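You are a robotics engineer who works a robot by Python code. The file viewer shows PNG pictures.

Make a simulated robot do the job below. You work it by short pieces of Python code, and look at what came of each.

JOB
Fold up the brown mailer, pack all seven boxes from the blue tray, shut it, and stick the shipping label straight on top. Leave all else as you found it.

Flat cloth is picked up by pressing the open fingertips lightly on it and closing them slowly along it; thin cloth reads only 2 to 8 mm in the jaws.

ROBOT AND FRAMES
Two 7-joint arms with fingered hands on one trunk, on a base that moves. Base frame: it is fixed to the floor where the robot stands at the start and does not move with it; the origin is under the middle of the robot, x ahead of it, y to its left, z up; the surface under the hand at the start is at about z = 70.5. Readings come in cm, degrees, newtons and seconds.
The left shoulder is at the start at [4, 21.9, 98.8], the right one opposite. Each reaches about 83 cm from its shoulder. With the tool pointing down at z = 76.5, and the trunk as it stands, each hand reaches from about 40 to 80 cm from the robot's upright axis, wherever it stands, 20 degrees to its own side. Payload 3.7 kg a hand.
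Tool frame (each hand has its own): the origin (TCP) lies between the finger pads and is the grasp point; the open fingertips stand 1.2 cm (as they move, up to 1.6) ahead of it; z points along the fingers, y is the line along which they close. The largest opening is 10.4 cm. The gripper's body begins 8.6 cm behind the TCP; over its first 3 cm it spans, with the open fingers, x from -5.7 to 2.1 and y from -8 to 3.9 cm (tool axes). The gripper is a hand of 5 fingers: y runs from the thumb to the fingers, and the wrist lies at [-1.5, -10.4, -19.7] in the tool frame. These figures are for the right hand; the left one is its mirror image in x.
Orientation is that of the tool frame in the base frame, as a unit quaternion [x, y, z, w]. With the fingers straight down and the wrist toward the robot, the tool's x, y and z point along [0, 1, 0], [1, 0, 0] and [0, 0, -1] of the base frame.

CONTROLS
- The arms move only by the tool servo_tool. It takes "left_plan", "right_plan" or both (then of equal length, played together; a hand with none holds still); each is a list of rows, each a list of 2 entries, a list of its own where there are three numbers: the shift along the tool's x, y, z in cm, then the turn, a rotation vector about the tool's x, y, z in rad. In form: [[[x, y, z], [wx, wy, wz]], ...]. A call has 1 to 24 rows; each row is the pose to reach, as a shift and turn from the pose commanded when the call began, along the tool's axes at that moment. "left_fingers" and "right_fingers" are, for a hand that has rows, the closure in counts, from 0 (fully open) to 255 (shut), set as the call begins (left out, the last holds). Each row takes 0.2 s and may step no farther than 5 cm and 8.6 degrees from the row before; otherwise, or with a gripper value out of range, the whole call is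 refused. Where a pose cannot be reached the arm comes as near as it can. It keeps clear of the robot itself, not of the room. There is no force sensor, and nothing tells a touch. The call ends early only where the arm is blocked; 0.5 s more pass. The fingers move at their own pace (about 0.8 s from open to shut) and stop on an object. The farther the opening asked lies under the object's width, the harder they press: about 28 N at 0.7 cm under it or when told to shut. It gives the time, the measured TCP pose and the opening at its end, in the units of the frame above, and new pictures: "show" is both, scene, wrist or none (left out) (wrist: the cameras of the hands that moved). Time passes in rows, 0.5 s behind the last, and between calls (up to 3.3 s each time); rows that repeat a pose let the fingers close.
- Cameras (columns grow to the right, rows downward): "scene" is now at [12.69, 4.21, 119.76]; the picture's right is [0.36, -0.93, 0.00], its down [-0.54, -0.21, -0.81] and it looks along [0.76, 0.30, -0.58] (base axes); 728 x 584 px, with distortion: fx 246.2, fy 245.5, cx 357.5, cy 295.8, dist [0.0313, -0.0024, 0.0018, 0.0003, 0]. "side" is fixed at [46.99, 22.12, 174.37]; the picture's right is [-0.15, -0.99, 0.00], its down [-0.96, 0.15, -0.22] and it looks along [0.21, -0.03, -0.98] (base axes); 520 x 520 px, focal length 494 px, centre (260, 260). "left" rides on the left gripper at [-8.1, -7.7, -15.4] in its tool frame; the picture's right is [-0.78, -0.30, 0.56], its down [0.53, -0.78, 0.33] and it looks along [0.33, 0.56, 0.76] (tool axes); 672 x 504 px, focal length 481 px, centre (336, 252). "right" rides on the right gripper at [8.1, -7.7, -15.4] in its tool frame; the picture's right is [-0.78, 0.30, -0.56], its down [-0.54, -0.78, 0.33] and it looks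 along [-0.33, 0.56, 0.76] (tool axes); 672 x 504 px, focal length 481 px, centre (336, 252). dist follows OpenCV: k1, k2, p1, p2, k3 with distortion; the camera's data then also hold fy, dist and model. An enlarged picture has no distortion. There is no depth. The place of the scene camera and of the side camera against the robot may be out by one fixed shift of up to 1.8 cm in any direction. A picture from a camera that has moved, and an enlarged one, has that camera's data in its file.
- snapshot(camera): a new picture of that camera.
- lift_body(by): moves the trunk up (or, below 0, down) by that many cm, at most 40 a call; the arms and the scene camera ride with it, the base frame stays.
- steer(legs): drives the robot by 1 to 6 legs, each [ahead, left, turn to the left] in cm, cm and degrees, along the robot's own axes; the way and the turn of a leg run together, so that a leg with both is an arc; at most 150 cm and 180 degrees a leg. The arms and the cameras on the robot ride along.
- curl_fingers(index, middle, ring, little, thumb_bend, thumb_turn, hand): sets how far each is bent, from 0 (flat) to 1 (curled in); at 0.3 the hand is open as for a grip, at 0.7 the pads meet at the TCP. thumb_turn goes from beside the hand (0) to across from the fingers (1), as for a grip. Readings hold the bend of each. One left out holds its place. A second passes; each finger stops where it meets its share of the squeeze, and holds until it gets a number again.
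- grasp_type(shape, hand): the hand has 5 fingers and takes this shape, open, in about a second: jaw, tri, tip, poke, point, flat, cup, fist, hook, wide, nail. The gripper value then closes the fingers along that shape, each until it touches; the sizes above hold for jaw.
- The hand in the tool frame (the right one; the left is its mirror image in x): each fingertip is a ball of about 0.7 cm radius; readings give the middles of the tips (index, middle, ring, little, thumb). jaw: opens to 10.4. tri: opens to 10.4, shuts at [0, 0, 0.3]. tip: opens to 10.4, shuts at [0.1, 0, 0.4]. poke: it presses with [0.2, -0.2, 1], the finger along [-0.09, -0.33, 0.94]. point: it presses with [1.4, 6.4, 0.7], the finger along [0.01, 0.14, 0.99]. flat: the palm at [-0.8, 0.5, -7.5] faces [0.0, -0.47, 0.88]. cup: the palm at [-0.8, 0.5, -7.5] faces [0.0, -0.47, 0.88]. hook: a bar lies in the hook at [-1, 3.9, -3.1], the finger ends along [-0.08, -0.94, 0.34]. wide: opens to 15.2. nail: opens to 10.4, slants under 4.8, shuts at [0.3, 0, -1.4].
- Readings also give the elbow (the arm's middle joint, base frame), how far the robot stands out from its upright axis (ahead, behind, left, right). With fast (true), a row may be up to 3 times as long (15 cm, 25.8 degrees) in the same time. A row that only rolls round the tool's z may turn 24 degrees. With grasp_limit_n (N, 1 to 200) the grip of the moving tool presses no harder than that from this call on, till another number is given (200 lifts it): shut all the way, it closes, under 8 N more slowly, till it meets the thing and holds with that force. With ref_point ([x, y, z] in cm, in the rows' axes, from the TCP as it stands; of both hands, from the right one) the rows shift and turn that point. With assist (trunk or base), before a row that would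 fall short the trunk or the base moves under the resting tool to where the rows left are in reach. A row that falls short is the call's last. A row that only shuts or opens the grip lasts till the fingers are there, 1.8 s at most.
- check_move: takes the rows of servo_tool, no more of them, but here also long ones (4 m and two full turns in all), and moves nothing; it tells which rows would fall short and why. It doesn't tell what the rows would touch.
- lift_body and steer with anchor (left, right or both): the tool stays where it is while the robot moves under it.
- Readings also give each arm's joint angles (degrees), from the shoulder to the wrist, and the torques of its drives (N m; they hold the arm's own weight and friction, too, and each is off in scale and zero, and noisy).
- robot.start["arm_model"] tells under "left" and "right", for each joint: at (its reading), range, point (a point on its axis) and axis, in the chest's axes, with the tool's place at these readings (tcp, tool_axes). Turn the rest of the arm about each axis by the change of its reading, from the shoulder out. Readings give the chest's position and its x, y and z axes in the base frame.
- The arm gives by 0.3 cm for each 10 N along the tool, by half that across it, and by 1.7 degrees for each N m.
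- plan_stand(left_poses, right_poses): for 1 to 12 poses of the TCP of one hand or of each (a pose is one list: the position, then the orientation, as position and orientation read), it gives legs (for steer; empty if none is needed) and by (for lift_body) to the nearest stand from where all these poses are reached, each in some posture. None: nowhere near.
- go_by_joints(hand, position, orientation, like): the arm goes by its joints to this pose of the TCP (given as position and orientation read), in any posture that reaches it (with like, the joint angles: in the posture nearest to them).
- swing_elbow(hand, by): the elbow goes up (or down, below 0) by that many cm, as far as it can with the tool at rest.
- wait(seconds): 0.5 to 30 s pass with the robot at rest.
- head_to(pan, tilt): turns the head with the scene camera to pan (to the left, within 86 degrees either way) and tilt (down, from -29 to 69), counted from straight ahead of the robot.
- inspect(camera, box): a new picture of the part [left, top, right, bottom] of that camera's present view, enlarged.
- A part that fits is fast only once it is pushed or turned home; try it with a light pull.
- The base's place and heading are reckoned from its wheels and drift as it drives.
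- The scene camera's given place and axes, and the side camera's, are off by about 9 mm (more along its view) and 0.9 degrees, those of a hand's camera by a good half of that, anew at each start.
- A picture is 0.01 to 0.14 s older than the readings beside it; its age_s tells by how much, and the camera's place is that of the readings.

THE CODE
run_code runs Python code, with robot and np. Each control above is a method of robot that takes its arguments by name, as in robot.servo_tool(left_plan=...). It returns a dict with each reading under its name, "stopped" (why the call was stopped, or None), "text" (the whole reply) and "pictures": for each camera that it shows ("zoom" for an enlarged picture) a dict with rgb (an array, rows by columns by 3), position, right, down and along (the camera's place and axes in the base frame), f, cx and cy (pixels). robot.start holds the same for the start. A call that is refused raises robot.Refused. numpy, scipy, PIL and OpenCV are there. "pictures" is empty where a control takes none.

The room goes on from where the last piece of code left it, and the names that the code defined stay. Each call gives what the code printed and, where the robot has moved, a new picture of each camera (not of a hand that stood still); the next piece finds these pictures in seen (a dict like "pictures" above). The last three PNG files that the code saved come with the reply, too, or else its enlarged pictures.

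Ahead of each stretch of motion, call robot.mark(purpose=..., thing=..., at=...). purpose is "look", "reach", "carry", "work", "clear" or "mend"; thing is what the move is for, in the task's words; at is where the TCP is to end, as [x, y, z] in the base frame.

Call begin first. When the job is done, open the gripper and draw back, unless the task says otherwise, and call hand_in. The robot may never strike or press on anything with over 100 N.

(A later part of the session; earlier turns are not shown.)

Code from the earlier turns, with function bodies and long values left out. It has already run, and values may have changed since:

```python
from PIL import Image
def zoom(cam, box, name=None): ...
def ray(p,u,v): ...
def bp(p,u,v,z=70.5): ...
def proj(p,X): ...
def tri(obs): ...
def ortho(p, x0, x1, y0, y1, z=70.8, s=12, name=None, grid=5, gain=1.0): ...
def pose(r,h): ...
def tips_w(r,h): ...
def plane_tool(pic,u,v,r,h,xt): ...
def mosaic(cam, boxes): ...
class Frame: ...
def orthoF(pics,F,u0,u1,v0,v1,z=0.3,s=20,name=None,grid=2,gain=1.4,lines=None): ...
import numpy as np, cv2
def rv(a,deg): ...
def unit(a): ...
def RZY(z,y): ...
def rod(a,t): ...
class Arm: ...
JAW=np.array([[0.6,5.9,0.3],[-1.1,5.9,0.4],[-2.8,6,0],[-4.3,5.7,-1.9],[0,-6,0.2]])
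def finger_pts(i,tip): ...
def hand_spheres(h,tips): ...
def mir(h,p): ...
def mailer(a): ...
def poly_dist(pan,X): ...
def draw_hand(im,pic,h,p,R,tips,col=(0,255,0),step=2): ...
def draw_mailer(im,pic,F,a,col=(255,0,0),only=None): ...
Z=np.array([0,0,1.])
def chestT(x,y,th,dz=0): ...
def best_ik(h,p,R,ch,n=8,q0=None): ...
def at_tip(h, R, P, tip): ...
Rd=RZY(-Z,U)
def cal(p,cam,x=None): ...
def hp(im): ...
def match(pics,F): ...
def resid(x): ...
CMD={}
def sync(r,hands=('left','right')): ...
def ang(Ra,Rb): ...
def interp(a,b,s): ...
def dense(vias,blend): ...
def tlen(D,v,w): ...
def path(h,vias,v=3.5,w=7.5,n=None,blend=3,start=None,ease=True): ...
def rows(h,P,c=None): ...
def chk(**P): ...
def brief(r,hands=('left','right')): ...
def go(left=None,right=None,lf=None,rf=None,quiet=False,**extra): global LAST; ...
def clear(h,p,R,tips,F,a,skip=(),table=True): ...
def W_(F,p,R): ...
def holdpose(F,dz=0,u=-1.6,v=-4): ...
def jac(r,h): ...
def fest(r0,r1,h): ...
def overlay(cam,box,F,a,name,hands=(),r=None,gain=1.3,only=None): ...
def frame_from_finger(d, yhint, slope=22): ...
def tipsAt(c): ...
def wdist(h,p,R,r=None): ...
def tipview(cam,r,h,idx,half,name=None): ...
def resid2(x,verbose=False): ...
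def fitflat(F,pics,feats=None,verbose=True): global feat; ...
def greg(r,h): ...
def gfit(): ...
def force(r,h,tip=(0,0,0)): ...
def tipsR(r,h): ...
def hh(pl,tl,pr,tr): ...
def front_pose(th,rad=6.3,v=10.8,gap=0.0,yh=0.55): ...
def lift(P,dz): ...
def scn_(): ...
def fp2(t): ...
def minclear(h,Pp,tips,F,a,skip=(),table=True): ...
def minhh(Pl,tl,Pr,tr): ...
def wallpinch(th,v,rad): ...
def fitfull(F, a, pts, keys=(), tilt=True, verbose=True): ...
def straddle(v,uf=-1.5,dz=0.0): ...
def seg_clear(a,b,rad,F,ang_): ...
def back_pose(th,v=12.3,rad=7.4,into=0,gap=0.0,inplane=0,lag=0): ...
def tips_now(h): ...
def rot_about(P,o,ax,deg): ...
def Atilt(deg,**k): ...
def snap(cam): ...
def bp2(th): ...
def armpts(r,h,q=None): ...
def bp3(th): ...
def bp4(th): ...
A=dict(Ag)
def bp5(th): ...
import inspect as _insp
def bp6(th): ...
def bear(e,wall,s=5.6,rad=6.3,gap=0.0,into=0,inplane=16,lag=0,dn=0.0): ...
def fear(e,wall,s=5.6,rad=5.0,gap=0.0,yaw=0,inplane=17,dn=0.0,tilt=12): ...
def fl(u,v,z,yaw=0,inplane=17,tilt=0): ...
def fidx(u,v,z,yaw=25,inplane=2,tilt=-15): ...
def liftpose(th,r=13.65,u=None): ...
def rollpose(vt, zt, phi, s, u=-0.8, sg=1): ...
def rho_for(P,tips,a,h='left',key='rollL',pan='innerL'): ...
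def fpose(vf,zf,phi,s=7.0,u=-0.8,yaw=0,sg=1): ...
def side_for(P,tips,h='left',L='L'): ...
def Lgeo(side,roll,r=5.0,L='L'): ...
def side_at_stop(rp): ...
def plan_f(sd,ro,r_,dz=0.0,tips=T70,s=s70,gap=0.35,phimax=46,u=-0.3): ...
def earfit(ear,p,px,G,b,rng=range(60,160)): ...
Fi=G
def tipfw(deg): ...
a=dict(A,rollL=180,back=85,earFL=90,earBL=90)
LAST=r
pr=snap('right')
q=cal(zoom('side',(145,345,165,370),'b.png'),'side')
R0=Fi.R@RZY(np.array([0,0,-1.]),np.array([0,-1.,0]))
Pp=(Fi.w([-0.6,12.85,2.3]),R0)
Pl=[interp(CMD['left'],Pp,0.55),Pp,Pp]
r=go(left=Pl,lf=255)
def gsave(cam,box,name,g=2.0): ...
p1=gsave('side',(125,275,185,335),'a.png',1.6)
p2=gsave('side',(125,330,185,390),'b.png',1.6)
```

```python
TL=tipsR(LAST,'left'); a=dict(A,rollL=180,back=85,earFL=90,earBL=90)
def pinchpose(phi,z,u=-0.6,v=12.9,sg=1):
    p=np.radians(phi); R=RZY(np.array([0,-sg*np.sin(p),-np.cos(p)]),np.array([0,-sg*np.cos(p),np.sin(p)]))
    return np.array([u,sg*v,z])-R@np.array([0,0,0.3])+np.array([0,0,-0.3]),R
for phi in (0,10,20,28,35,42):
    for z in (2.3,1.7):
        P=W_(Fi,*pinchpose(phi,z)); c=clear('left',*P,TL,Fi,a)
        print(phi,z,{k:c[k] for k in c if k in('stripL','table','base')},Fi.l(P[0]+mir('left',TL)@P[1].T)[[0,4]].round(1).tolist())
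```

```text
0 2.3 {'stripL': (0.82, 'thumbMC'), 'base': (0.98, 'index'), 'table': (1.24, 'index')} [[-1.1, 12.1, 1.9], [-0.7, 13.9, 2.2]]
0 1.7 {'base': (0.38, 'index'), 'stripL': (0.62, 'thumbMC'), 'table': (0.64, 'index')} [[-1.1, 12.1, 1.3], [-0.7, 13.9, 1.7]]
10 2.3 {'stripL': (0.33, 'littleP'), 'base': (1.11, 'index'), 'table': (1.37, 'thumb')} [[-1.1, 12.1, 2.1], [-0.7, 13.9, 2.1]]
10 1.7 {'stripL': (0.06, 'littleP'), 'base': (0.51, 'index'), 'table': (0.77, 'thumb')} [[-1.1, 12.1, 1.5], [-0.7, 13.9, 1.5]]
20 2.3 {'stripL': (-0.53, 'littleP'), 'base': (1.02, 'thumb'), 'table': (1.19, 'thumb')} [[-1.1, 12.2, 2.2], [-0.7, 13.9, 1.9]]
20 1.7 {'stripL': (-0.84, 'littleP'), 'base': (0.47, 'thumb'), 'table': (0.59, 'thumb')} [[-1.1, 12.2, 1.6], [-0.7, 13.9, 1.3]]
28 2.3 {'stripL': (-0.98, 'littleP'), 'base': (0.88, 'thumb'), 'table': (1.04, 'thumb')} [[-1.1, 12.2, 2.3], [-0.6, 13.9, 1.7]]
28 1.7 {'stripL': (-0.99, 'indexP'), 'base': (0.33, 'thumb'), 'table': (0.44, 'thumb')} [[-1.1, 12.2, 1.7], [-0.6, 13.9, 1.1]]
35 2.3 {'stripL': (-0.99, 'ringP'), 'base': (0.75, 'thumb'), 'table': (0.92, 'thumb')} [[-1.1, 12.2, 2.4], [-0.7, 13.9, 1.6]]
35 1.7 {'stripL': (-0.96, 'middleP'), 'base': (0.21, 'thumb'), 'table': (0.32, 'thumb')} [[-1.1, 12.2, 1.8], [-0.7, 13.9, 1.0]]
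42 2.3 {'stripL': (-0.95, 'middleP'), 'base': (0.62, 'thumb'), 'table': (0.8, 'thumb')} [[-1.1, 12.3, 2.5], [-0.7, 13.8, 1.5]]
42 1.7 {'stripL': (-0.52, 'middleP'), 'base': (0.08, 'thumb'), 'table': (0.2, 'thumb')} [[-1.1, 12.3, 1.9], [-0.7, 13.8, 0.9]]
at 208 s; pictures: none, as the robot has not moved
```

```python
Pl=[W_(Fi,*pinchpose(ph,z)) for ph,z in [(7,2.2),(14,2.0),(20,1.9)]]
robot.mark(purpose="work",thing="left inner wall of the brown mailer, top down",at=[float(x) for x in Pl[-1][0].round(1)])
r=go(left=Pl)
print(force(r,'left')[0],force(r,'right',(-1,6,0.3))[0]); print(Fi.l(tips_w(r,'left')).round(2))
p1=gsave('scene',(315,255,405,345),'a.png',1.3); p2=gsave('side',(125,330,185,390),'b.png',1.6); p3=gsave('right',(0,20,200,220),'c.png',2.2)
```

```text
TEXT: ["left joints allow a turn about the tool's z of: [160.0, -110.0]"]
left p [56.84 43.11 72.73] err [-0.04 -0.07  0.35] rot [ 2.7 -0.4 -1. ] w 0.83 
   q [20.3, 27.2, -6.6, 112.2, 75.6, -87.1, -40.6] tau [10.84, 5.5, 4.05, 2.17, 0.04, 0.96, 0.2] 
   tips [[-0.86, 0.62, 0.22], [1.16, 0.77, 0.36], [2.68, 0.97, -0.18], [4.22, 1.24, -1.15], [-0.2, -1.14, 0.15]] [0.7, 0.7, 0.7, 0.68, 0.64, 1.0]
t 209.3 stopped None chest [11.95, 44.87, 98.44]
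[-2.57  1.51  3.16] [-2.46 -0.01 26.55]
[[-1.51 12.29  2.2 ]
 [ 0.51 12.07  2.12]
 [ 2.03 12.01  2.71]
 [ 3.56 12.02  3.72]
 [-0.81 13.98  1.75]]
at 209 s; pictures: scene, left, side, a.png, b.png, c.png
```

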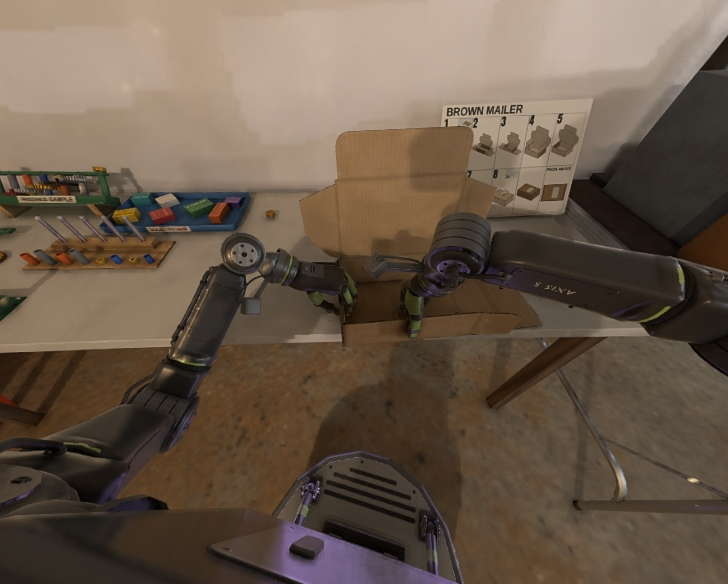

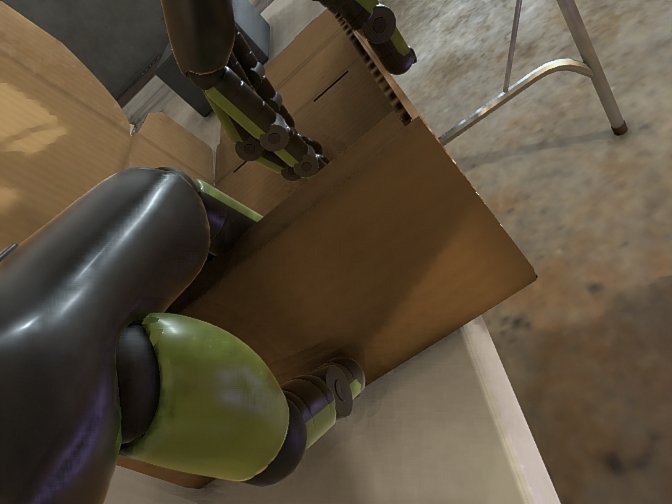

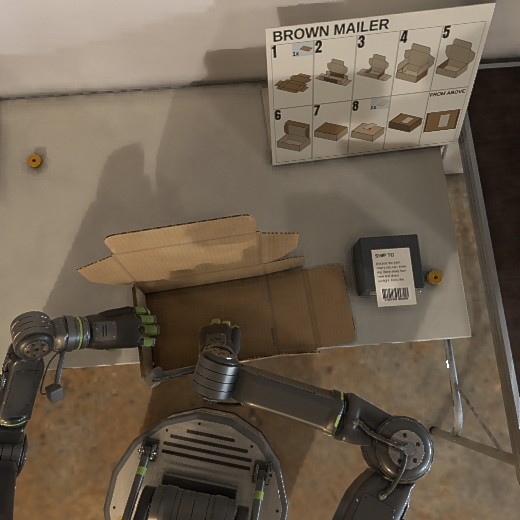

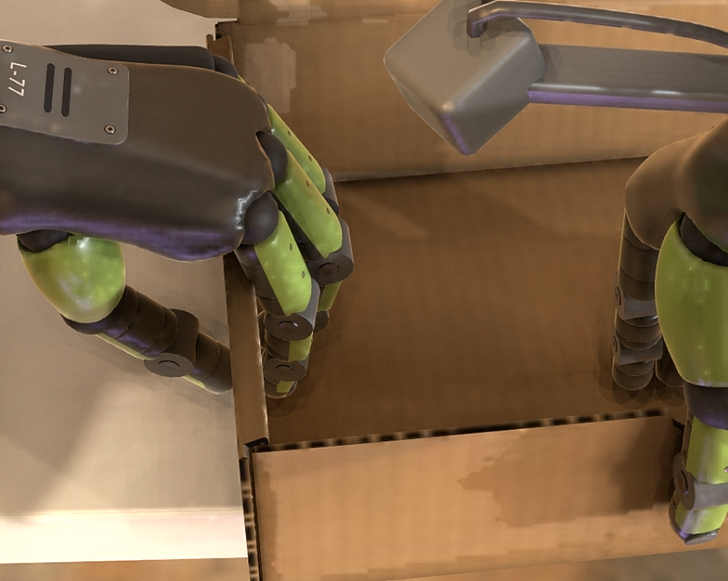

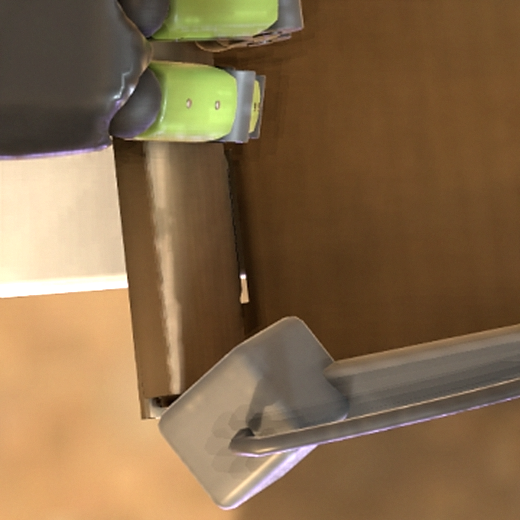

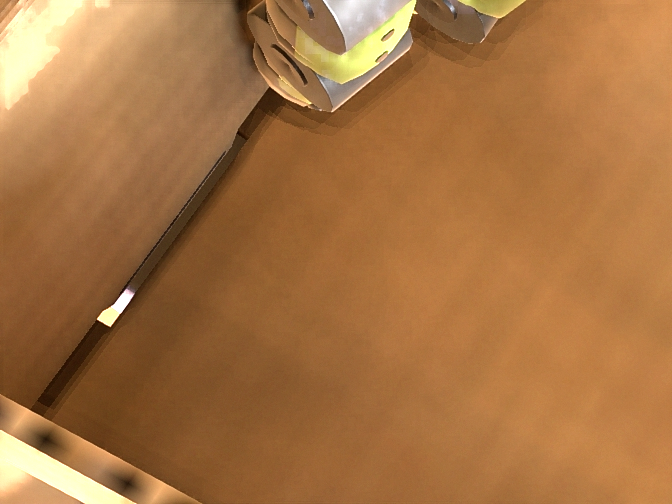

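```python
p1=gsave('scene',(338,314,358,334),'a.png',1.3); p2=gsave('left',(370,85,460,155),'b.png',2.2); p3=gsave('right',(20,60,110,160),'c.png',2.4)
```

```text
at 209 s; pictures: a.png, b.png, c.png
```

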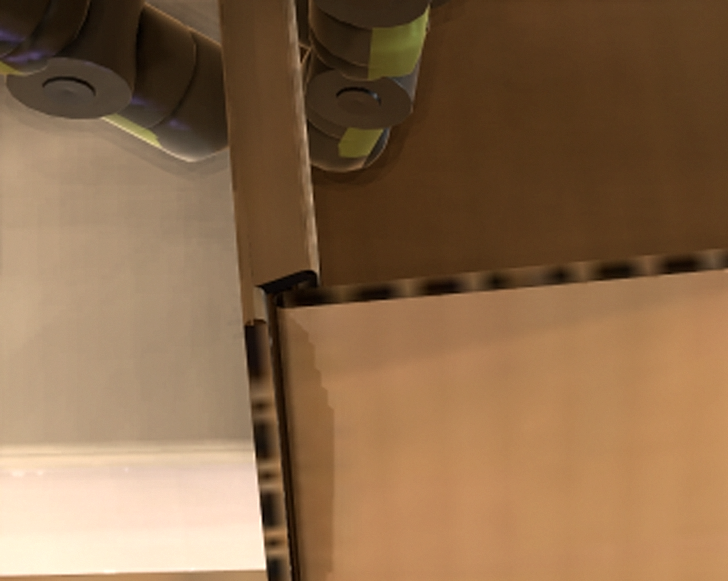

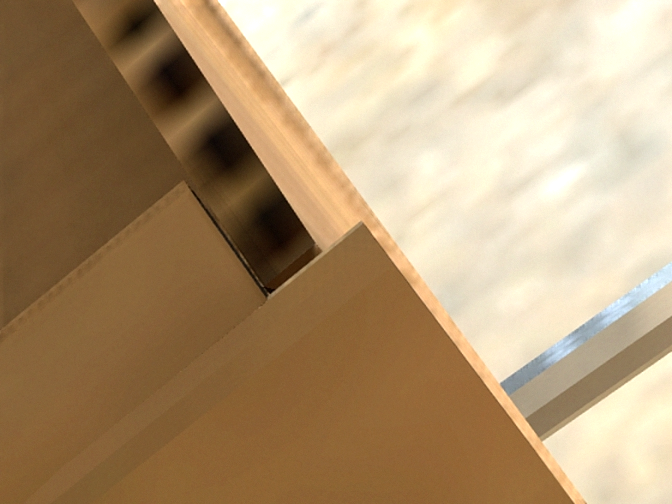

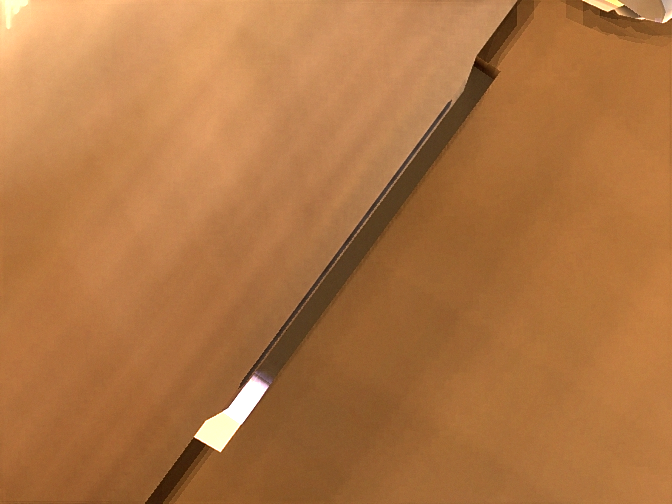

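```python
q1=cal(zoom('side',(230,240,370,380),'a.png'),'side'); q2=cal(zoom('side',(120,270,200,400),'b.png'),'side')
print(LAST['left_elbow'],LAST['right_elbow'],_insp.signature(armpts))
Rp=Fi.R@rv(Z,22)@Rd
def rtip(u,v,z,R=Rp): return at_tip('right',R,Fi.w([u,v,z]),JAW[1]),R
Lp=W_(Fi,*pinchpose(8,2.1))
Pr_=path('right',[lift(CMD['right'],7.5),rtip(-4.5,4,12.0),rtip(-6,12.8,11.5),rtip(-6,12.9,9.6)],v=3.0,blend=2)
def seg(p,a,b):
    t=np.clip((p-a)@(b-a)/((b-a)@(b-a)),0,1); return np.linalg.norm(p-a-t*(b-a))
lw=Lp[0]+Lp[1]@mir('left',[-1.5,-10.4,-19.7]); le=np.array(LAST['left_elbow'])
for P in Pr_:
    cam=P[0]+P[1]@np.array([8.8,-8.8,-16.9]); w=P[0]+P[1]@np.array([-1.5,-10.4,-19.7])
    print(Fi.l(P[0]+P[1]@JAW[1]).round(1),clear('right',*P,JAW,Fi,a),hh(Lp,TL,P,JAW),round(seg(cam,lw,le),1),round(seg(w,lw,le),1),round(wdist('right',*P),1))
_=chk(right=Pr_)
```

```text
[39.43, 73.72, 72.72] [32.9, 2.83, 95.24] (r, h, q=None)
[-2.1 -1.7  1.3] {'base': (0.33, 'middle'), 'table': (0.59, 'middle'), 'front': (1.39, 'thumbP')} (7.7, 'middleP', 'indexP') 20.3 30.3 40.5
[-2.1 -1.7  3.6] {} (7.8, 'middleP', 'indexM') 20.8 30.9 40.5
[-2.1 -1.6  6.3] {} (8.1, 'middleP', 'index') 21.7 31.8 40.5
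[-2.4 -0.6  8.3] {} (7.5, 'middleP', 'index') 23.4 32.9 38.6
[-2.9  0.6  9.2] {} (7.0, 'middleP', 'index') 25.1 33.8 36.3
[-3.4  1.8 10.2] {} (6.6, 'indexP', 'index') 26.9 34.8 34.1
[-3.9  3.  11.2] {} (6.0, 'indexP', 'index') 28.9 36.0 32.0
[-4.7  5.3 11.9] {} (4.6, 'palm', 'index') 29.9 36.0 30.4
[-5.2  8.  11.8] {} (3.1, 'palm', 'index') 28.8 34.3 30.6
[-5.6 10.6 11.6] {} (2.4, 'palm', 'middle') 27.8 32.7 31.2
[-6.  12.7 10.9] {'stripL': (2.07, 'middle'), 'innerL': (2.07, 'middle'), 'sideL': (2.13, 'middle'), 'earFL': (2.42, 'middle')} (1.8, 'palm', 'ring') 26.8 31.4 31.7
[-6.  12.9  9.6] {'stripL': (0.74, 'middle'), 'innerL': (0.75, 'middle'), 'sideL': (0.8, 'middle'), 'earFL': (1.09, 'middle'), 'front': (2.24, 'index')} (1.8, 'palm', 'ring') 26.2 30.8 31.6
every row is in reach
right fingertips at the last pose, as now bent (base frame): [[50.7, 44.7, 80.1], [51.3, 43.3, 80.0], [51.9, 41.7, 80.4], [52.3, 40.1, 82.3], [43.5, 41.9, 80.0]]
at 209 s; pictures: scene, side, a.png, b.png
```

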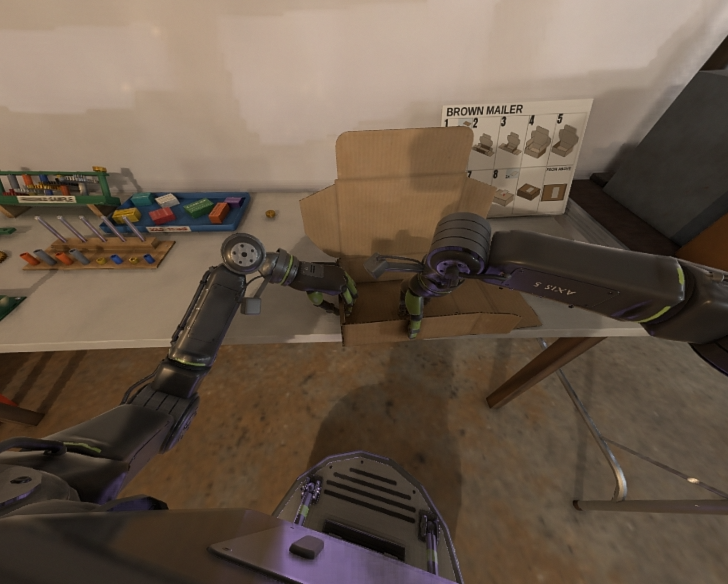

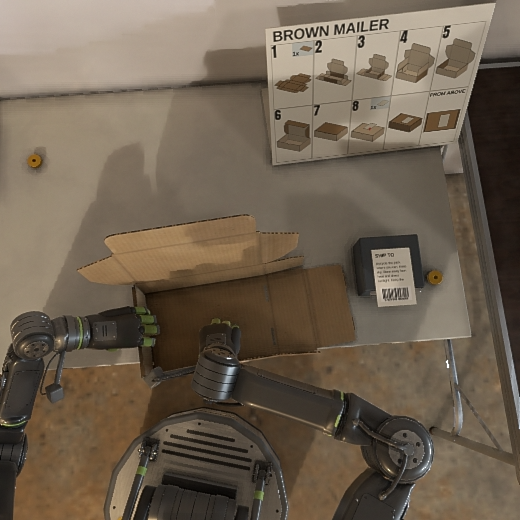

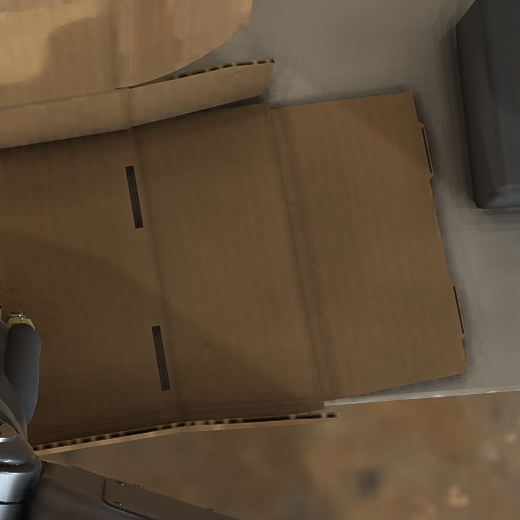

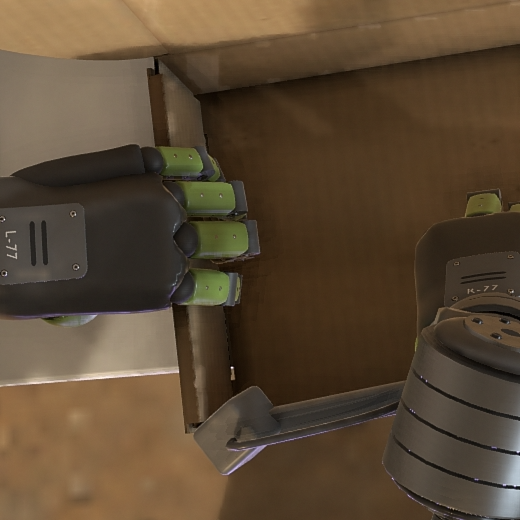

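```python
Pl=[W_(Fi,*pinchpose(14,2.0)),Lp]
robot.mark(purpose="reach",thing="top of the left side wall of the brown mailer",at=[float(x) for x in Pr_[-1][0].round(1)])
r=go(left=Pl,right=[CMD['right']]+Pr_,rf=0)
print(Fi.l(tips_w(r,'right')).round(2)); print(Fi.l(tips_w(r,'left')).round(2))
p1=overlay('side',(120,320,190,390),Fi,a,'a.png',hands=('right','left'),only=('stripL','front'))
p2=overlay('right',(200,100,560,370),Fi,a,'b.png',hands=('right',),only=('stripL','front'))
p3=overlay('left',(200,0,600,300),Fi,a,'c.png',hands=('right',),only=('stripL','front'))
```

```text
TEXT: ["left joints allow a turn about the tool's z of: [170.0, -70.0]", "right joints allow a turn about the tool's z of: [350.0, -40.0]"]
left p [56.92 43.05 72.77] err [ 0.05 -0.07  0.17] rot [-0.1 -0.1 -0.2] w 0.75 
   q [26.3, 28.0, -13.1, 113.0, 69.7, -92.1, -33.2] tau [13.31, 4.23, 3.4, 3.49, 0.05, 0.33, 0.03] 
   tips [[-0.83, 0.85, 0.3], [0.96, 0.74, 0.23], [2.67, 0.95, -0.08], [4.1, 0.91, -1.27], [-0.22, -0.95, 0.14]] [0.69, 0.7, 0.7, 0.7, 0.65, 1.0]
right p [45.41 42.05 80.37] err [-0.16 -0.09 -0.13] rot [-0.1 -0.3 -0.1] w 9.69 
   q [88.0, 12.3, -84.7, 126.7, -124.5, 84.6, -105.8] tau [11.06, -1.84, 6.99, -2.22, -0.72, -0.28, 0.07] 
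   tips [[0.54, 5.77, 0.32], [-1.11, 5.89, 0.41], [-2.67, 5.92, 0.02], [-4.31, 5.65, -1.94], [-0.02, -5.85, 0.14]] [0.3, 0.3, 0.3, 0.31, 0.35, 0.97]
t 213.1 stopped None chest [12.29, 44.84, 98.37]
[[ -6.88  14.27   9.58]
 [ -6.16  12.78   9.49]
 [ -5.55  11.35   9.89]
 [ -5.2    9.73  11.85]
 [-17.45   9.41   9.7 ]]
[[-1.38 12.    2.09]
 [ 0.41 12.11  2.15]
 [ 2.11 11.94  2.49]
 [ 3.54 12.15  3.66]
 [-0.77 13.8   2.  ]]
at 214 s; pictures: scene, right, left, side, a.png, b.png, c.png
```

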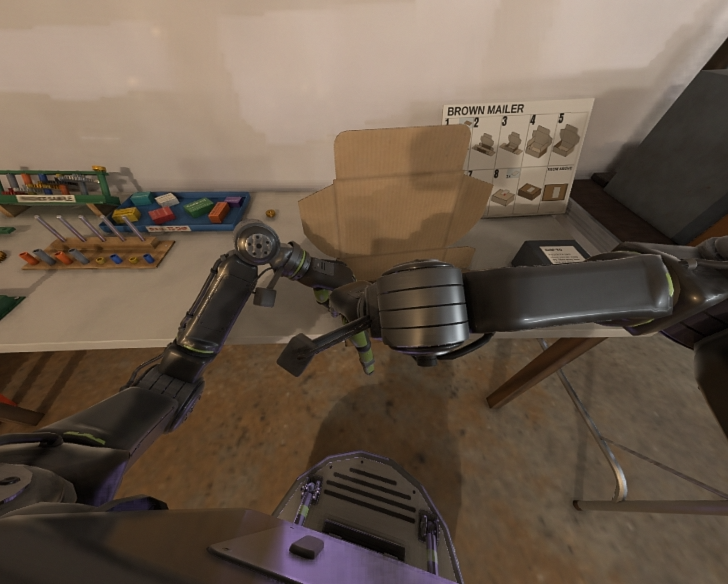

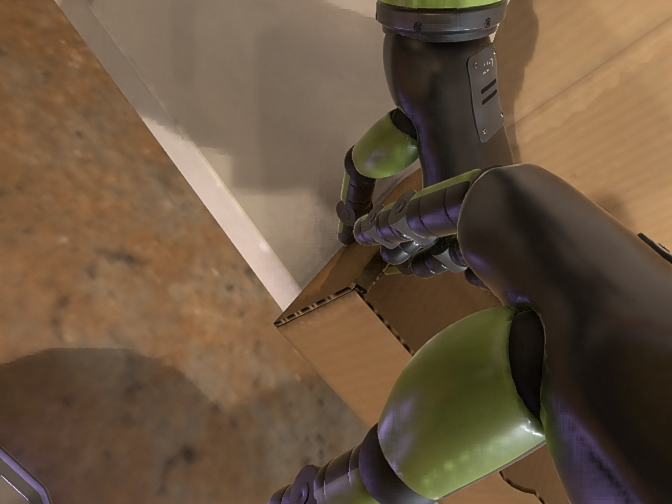

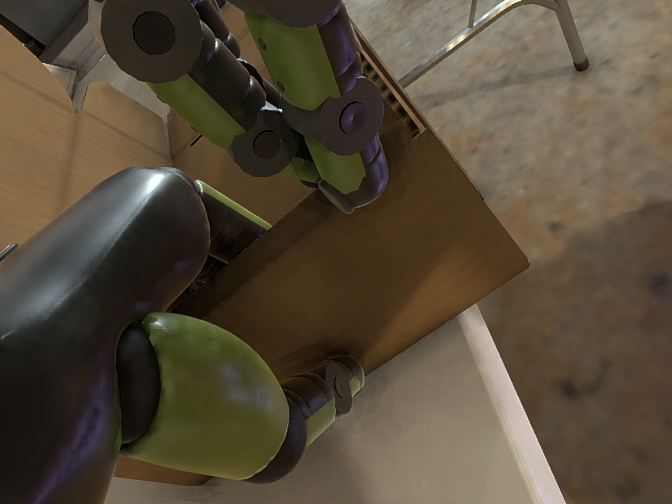

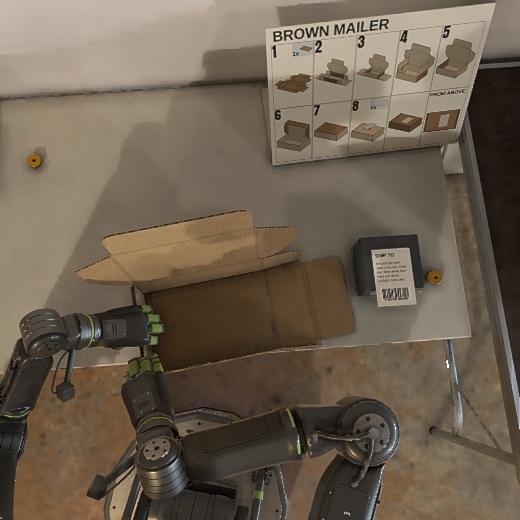

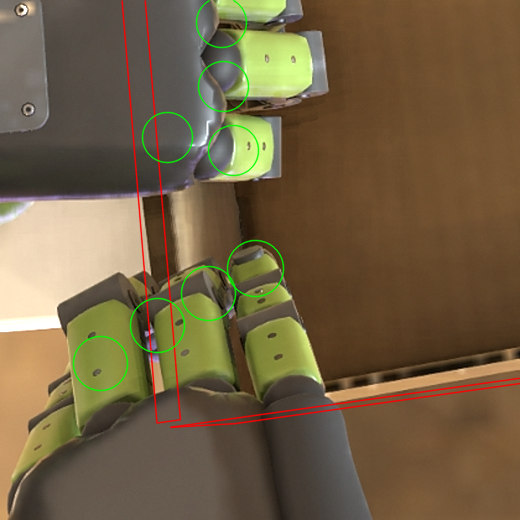

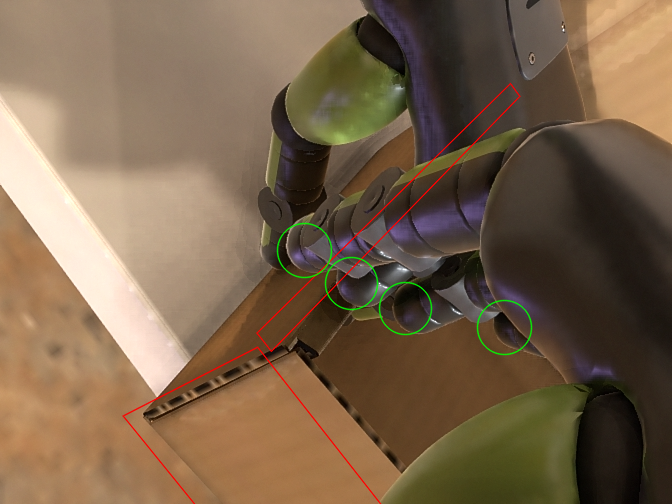

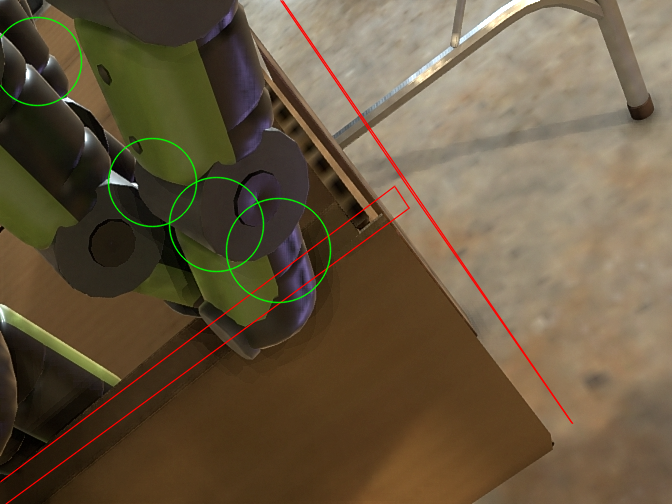

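```python
Pr_=[rtip(-5.95,12.8,z) for z in (9.0,8.5,8.1)]
robot.mark(purpose="work",thing="left inner wall of the brown mailer, top down",at=[float(x) for x in Pr_[-1][0].round(1)])
r=go(right=Pr_)
print(force(r,'right',JAW[1])[0]); print(Fi.l(tips_w(r,'right')).round(2))
p2=gsave('right',(310,220,430,330),'a.png',2.0); p3=gsave('left',(330,90,490,230),'b.png',2.0); p1=gsave('side',(125,275,185,335),'c.png',1.6)
```

```text
TEXT: ["right joints allow a turn about the tool's z of: [350.0, -40.0]"]
right p [45.54 42.22 79.43] err [-0.07  0.18  0.43] rot [ 0.3 -1.8  0.1] w 9.69 
   q [86.9, 12.5, -86.4, 127.5, -128.0, 83.8, -105.1] tau [7.46, -0.39, 3.26, -2.11, 0.41, 0.53, 0.05] 
   tips [[0.54, 5.77, 0.32], [-0.97, 6.09, 0.26], [-2.67, 5.92, 0.02], [-4.31, 5.65, -1.94], [-0.02, -5.85, 0.14]] [0.3, 0.29, 0.3, 0.31, 0.35, 0.97]
t 215.4 stopped None chest [12.09, 44.97, 98.4]
[-6.31 -1.29 14.91]
[[ -6.76  14.46   8.78]
 [ -5.9   13.18   8.86]
 [ -5.42  11.54   9.11]
 [ -5.12   9.9   11.07]
 [-17.32   9.57   8.61]]
at 216 s; pictures: scene, right, side, a.png, b.png, c.png
```

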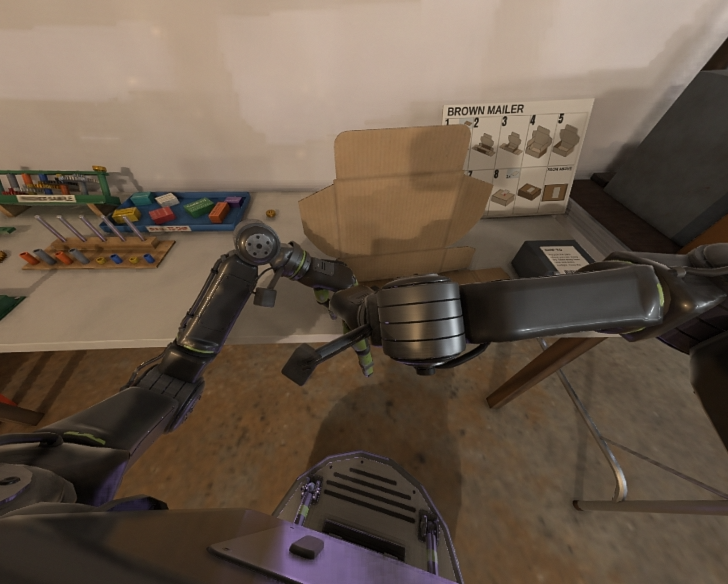

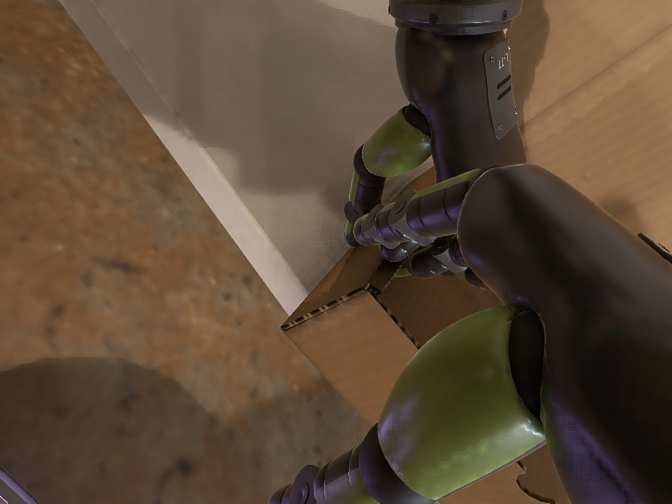

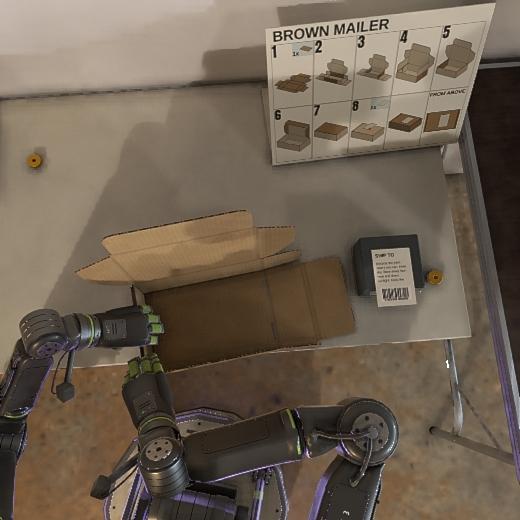

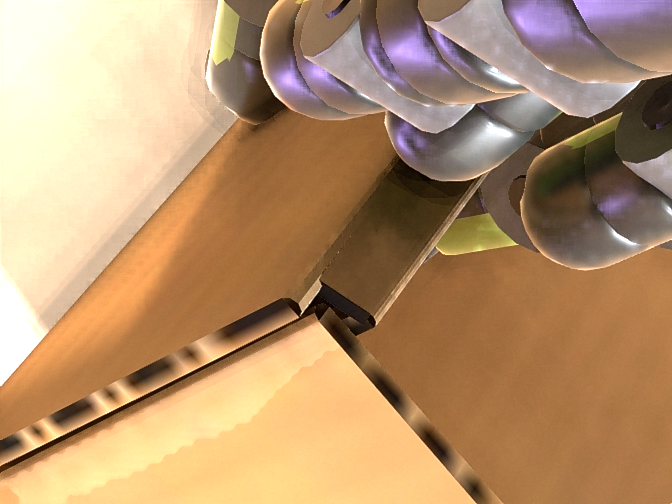

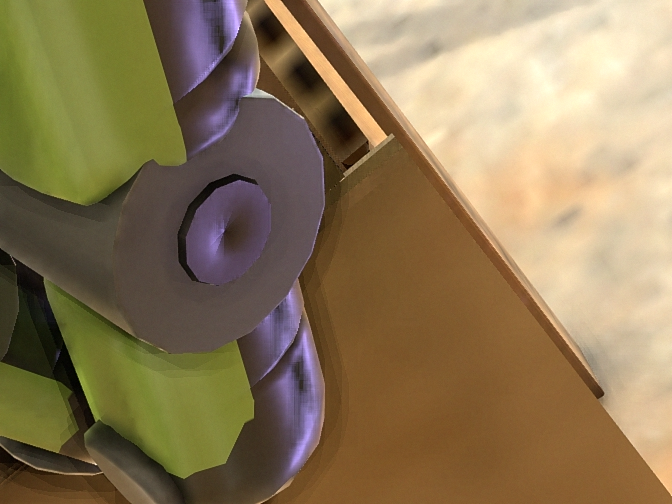

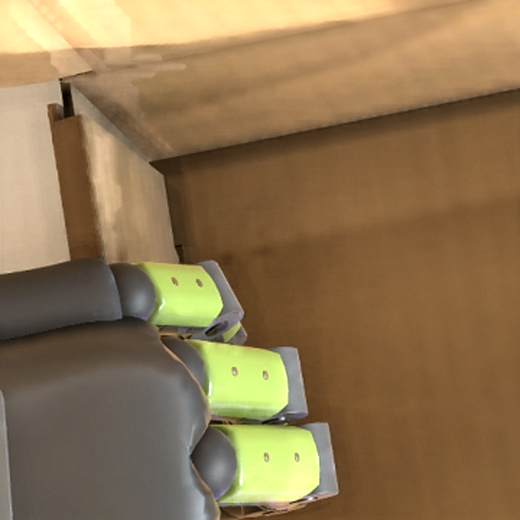

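```python
Pr_=[rtip(-5.95,12.5,8.1),rtip(-5.95,12.35,7.8),rtip(-5.95,12.35,7.4)]
Pl=[Lp,lift(Lp,-0.2),lift(Lp,-0.45)]
robot.mark(purpose="work",thing="left inner wall of the brown mailer, top down",at=[float(x) for x in Pr_[-1][0].round(1)])
r=go(right=Pr_,left=Pl,grasp_limit_n=12)
print(force(r,'right',JAW[1])[0],force(r,'left')[0]); print(Fi.l(tips_w(r,'right')).round(2))
p2=gsave('right',(310,220,430,330),'a.png',2.0); p3=gsave('left',(330,90,490,230),'b.png',2.0); p1=gsave('side',(125,275,185,335),'c.png',1.6)
```

```text
TEXT: ["left joints allow a turn about the tool's z of: [170.0, -80.0]", "right joints allow a turn about the tool's z of: [340.0, -40.0]"]
left p [56.87 43.02 72.69] err [-0.   -0.1   0.54] rot [-0.4 -0.3 -0. ] w 1.12 
   q [25.7, 27.9, -13.3, 112.8, 69.3, -91.3, -33.6] tau [11.56, 4.98, 2.82, 2.58, -0.4, -0.29, -0.07] 
   tips [[-0.64, 0.91, 0.41], [1.2, 0.86, 0.25], [2.75, 0.75, -0.21], [4.32, 0.97, -1.22], [-0.02, -1.04, 0.11]] [0.69, 0.7, 0.7, 0.7, 0.65, 1.0]
right p [45.43 41.94 79.23] err [-0.17  0.35  0.93] rot [ 0.8 -2.7  0.9] w 9.69 
   q [85.0, 13.7, -86.8, 128.3, -130.6, 82.9, -106.1] tau [5.49, 1.64, -0.03, -2.6, 1.57, 2.35, 0.09] 
   tips [[0.54, 5.77, 0.32], [-0.97, 6.09, 0.26], [-2.67, 5.92, 0.02], [-4.31, 5.65, -1.94], [-0.02, -5.85, 0.14]] [0.3, 0.29, 0.3, 0.31, 0.35, 0.97]
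t 217.7 stopped None chest [11.96, 44.94, 98.57]
[-5.15  4.69 20.47] [-0.93 -2.2   6.25]
[[ -6.9   14.25   8.69]
 [ -6.02  12.98   8.77]
 [ -5.53  11.35   9.  ]
 [ -5.23   9.7   10.96]
 [-17.38   9.21   8.31]]
at 219 s; pictures: scene, side, a.png, b.png, c.png
```

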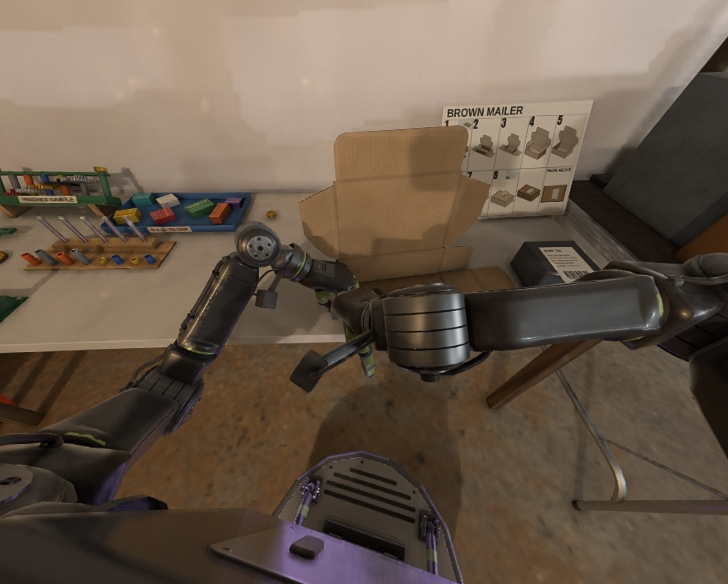

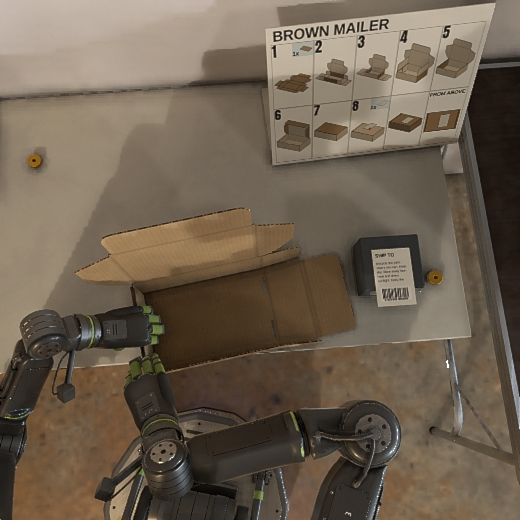

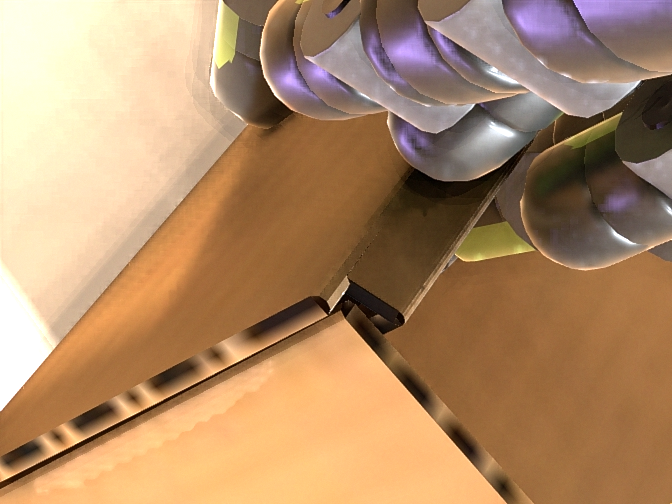

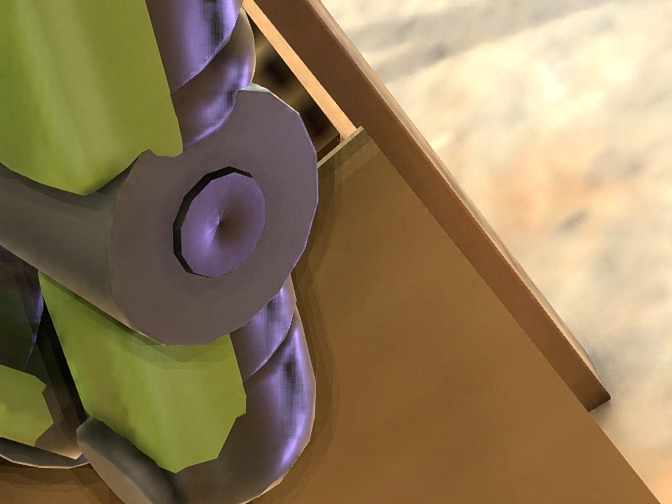

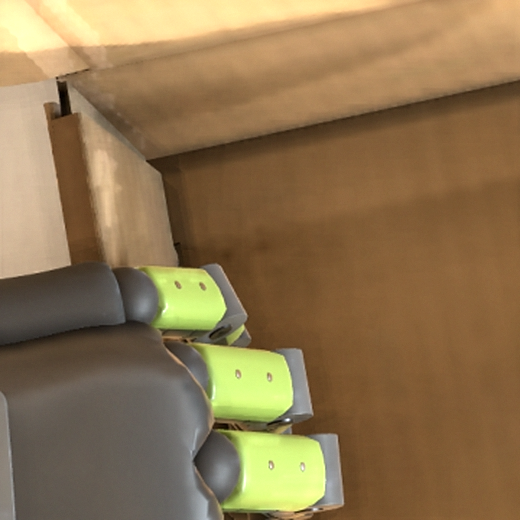

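```python
import inspect as _i
for c in ['scene','side','right']:
    p=robot.snapshot(camera=c)['pictures'][c]
    Image.fromarray(p['rgb']).save(f'cur_{c}.png')
```

```text
at 222 s; pictures: cur_scene.png, cur_side.png, cur_right.png
```

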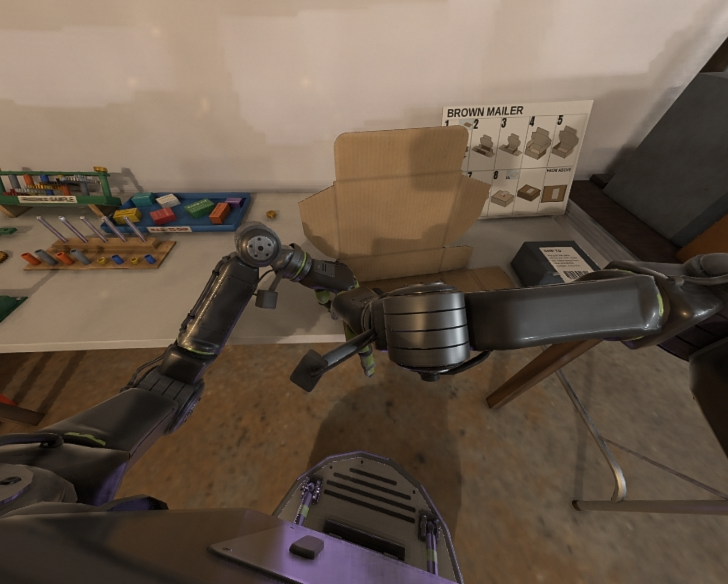

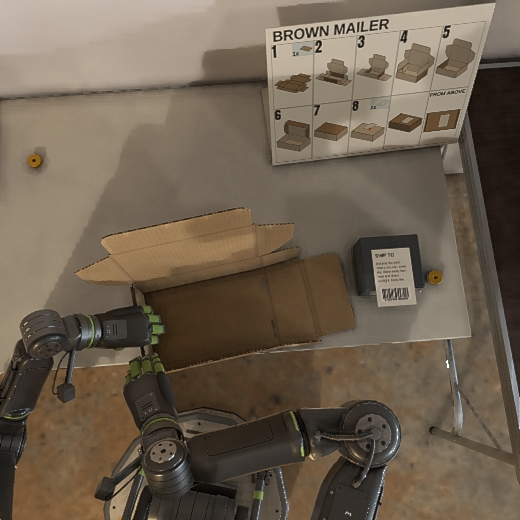

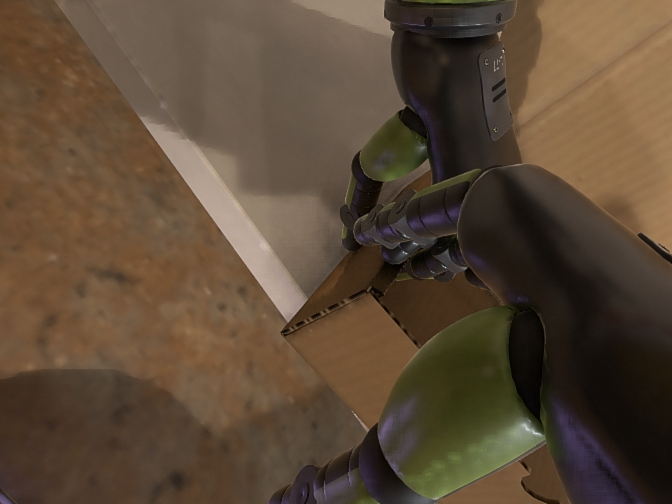

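```python
q=gsave('left',[0,0,672,504],'l_full.png',1.6)
q=gsave('right',[250,200,470,365],'r_z.png',2.0)
q=gsave('side',[60,190,380,430],'s_z.png',1.5)
print(force(LAST,'right',JAW[1])[0], force(LAST,'left')[0])
```

```text
[-5.15  4.69 20.47] [-0.93 -2.2   6.25]
at 225 s; pictures: l_full.png, r_z.png, s_z.png
```

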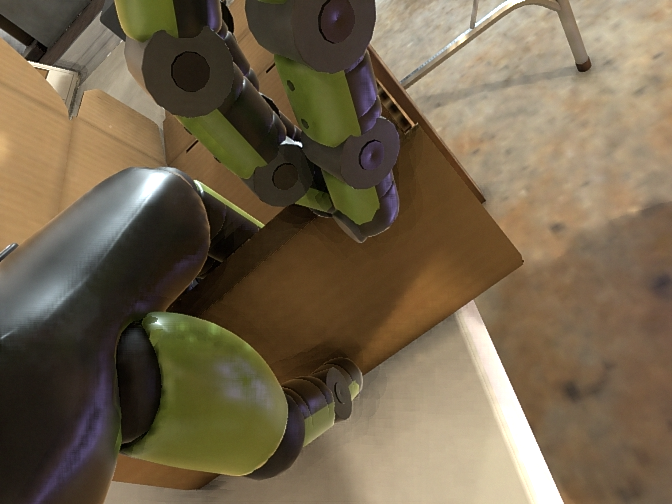

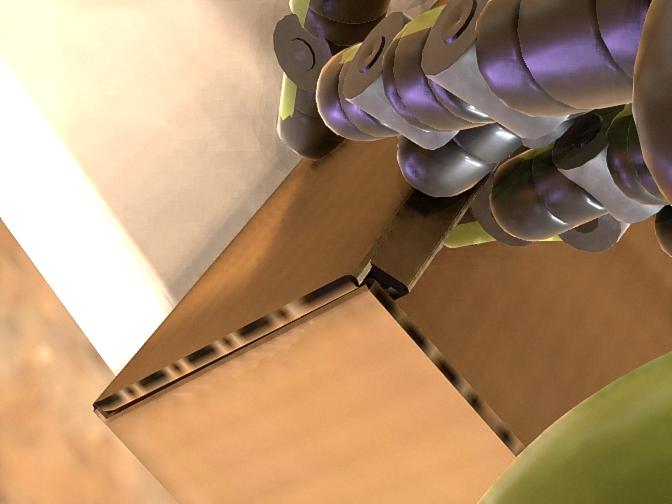

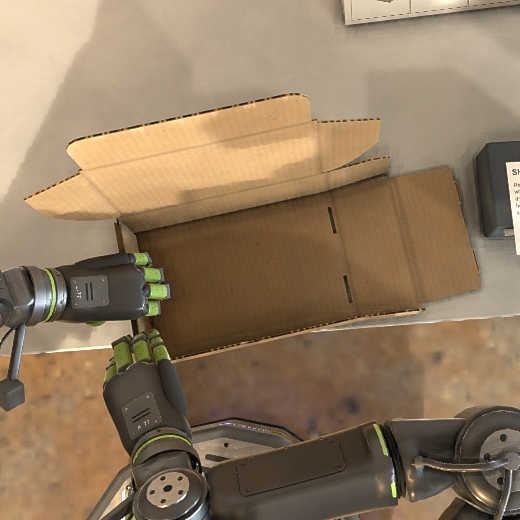

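```python
q0=gsave('side',[115,275,202,362],'s_z.png',2.0)
q1=gsave('side',[255,220,375,350],'s_z2.png',1.7)
q2=gsave('scene',[290,220,420,330],'c_z.png',2.0)
print(q0['rgb'].shape, q1['rgb'].shape)
```

```text
(520, 520, 3) (520, 520, 3)
at 227 s; pictures: s_z.png, s_z2.png, c_z.png
```

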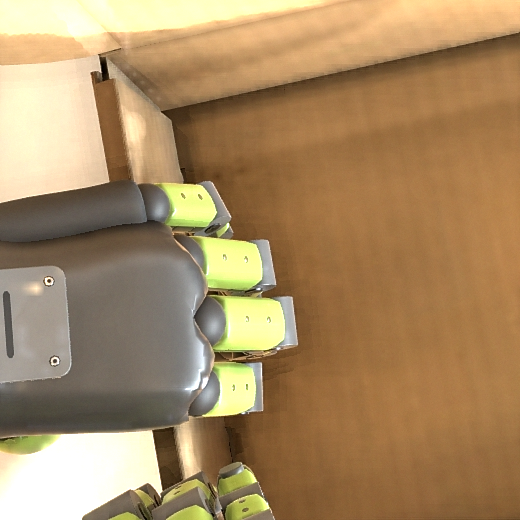

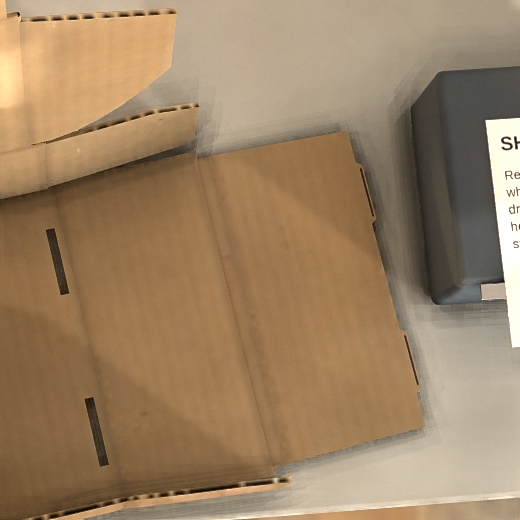

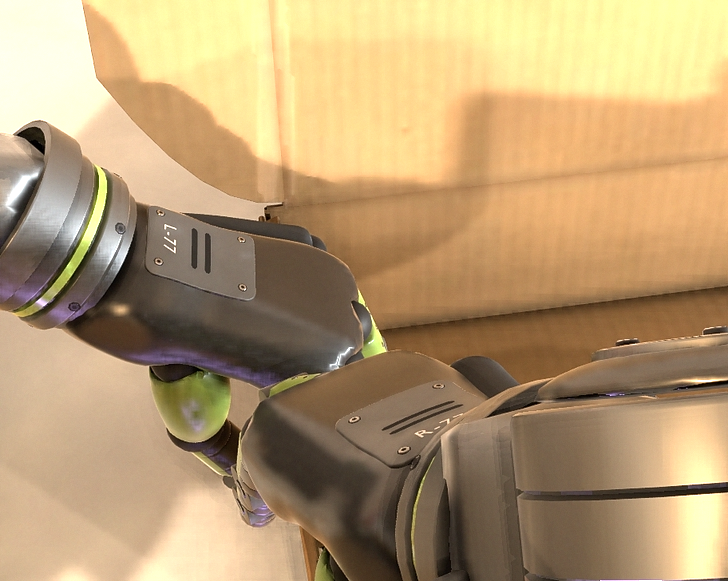

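```python
robot.mark(purpose='work',thing='left inner wall of the mailer: check that the tabs hold',at=list(np.round(CMD['left'][0],1)))
r=go(left=[CMD['left']]*2,lf=195)
q0=gsave('side',[115,275,202,362],'s_z.png',2.0)
q=gsave('right',[250,200,470,365],'r_z.png',2.0)
print(force(LAST,'right',JAW[1])[0], force(LAST,'left')[0]); print(r['text'][:400])
```

```text
TEXT: ["left joints allow a turn about the tool's z of: [170.0, -80.0]"]
left p [56.87 42.99 72.11] err [-0.   -0.13 -0.04] rot [ 0.1 -0.1  0.1] w 2.55 
   q [25.4, 27.9, -13.5, 112.7, 68.9, -91.2, -33.8] tau [16.38, 3.55, 4.55, 4.73, 0.32, 0.63, 0.04] 
   tips [[-0.59, 1.97, 0.32], [1.07, 1.92, 0.27], [2.79, 1.87, -0.01], [4.28, 2.07, -1.18], [-0.02, -2.0, 0.31]] [0.6, 0.61, 0.61, 0.61, 0.6, 1.0]
t 229.6 stopped None chest [12.11, 44.89, 98.62]
[-3.34  5.52 21.69] [-0.91 -2.32 -3.53]
time: 229.6
left_position: [56.87, 42.99, 72.11]
left_orientation: [0.998, -0.011, 0.0, 0.069]
left_gripper_width: 2.55
left_shape: jaw
left_bend: [0.6, 0.61, 0.61, 0.61, 0.6, 1.0]
left_fingertips: [[-0.59, 1.97, 0.32], [1.07, 1.92, 0.27], [2.79, 1.87, -0.01], [4.28, 2.07, -1.18], [-0.02, -2.0, 0.31]]
left_joint angles: [25.4, 27.9, -13.5, 112.7, 68.9, -91.2, -33.8]
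left_joint torques: [16.38, 3.5
at 230 s; pictures: scene, left, side, s_z.png, r_z.png
```

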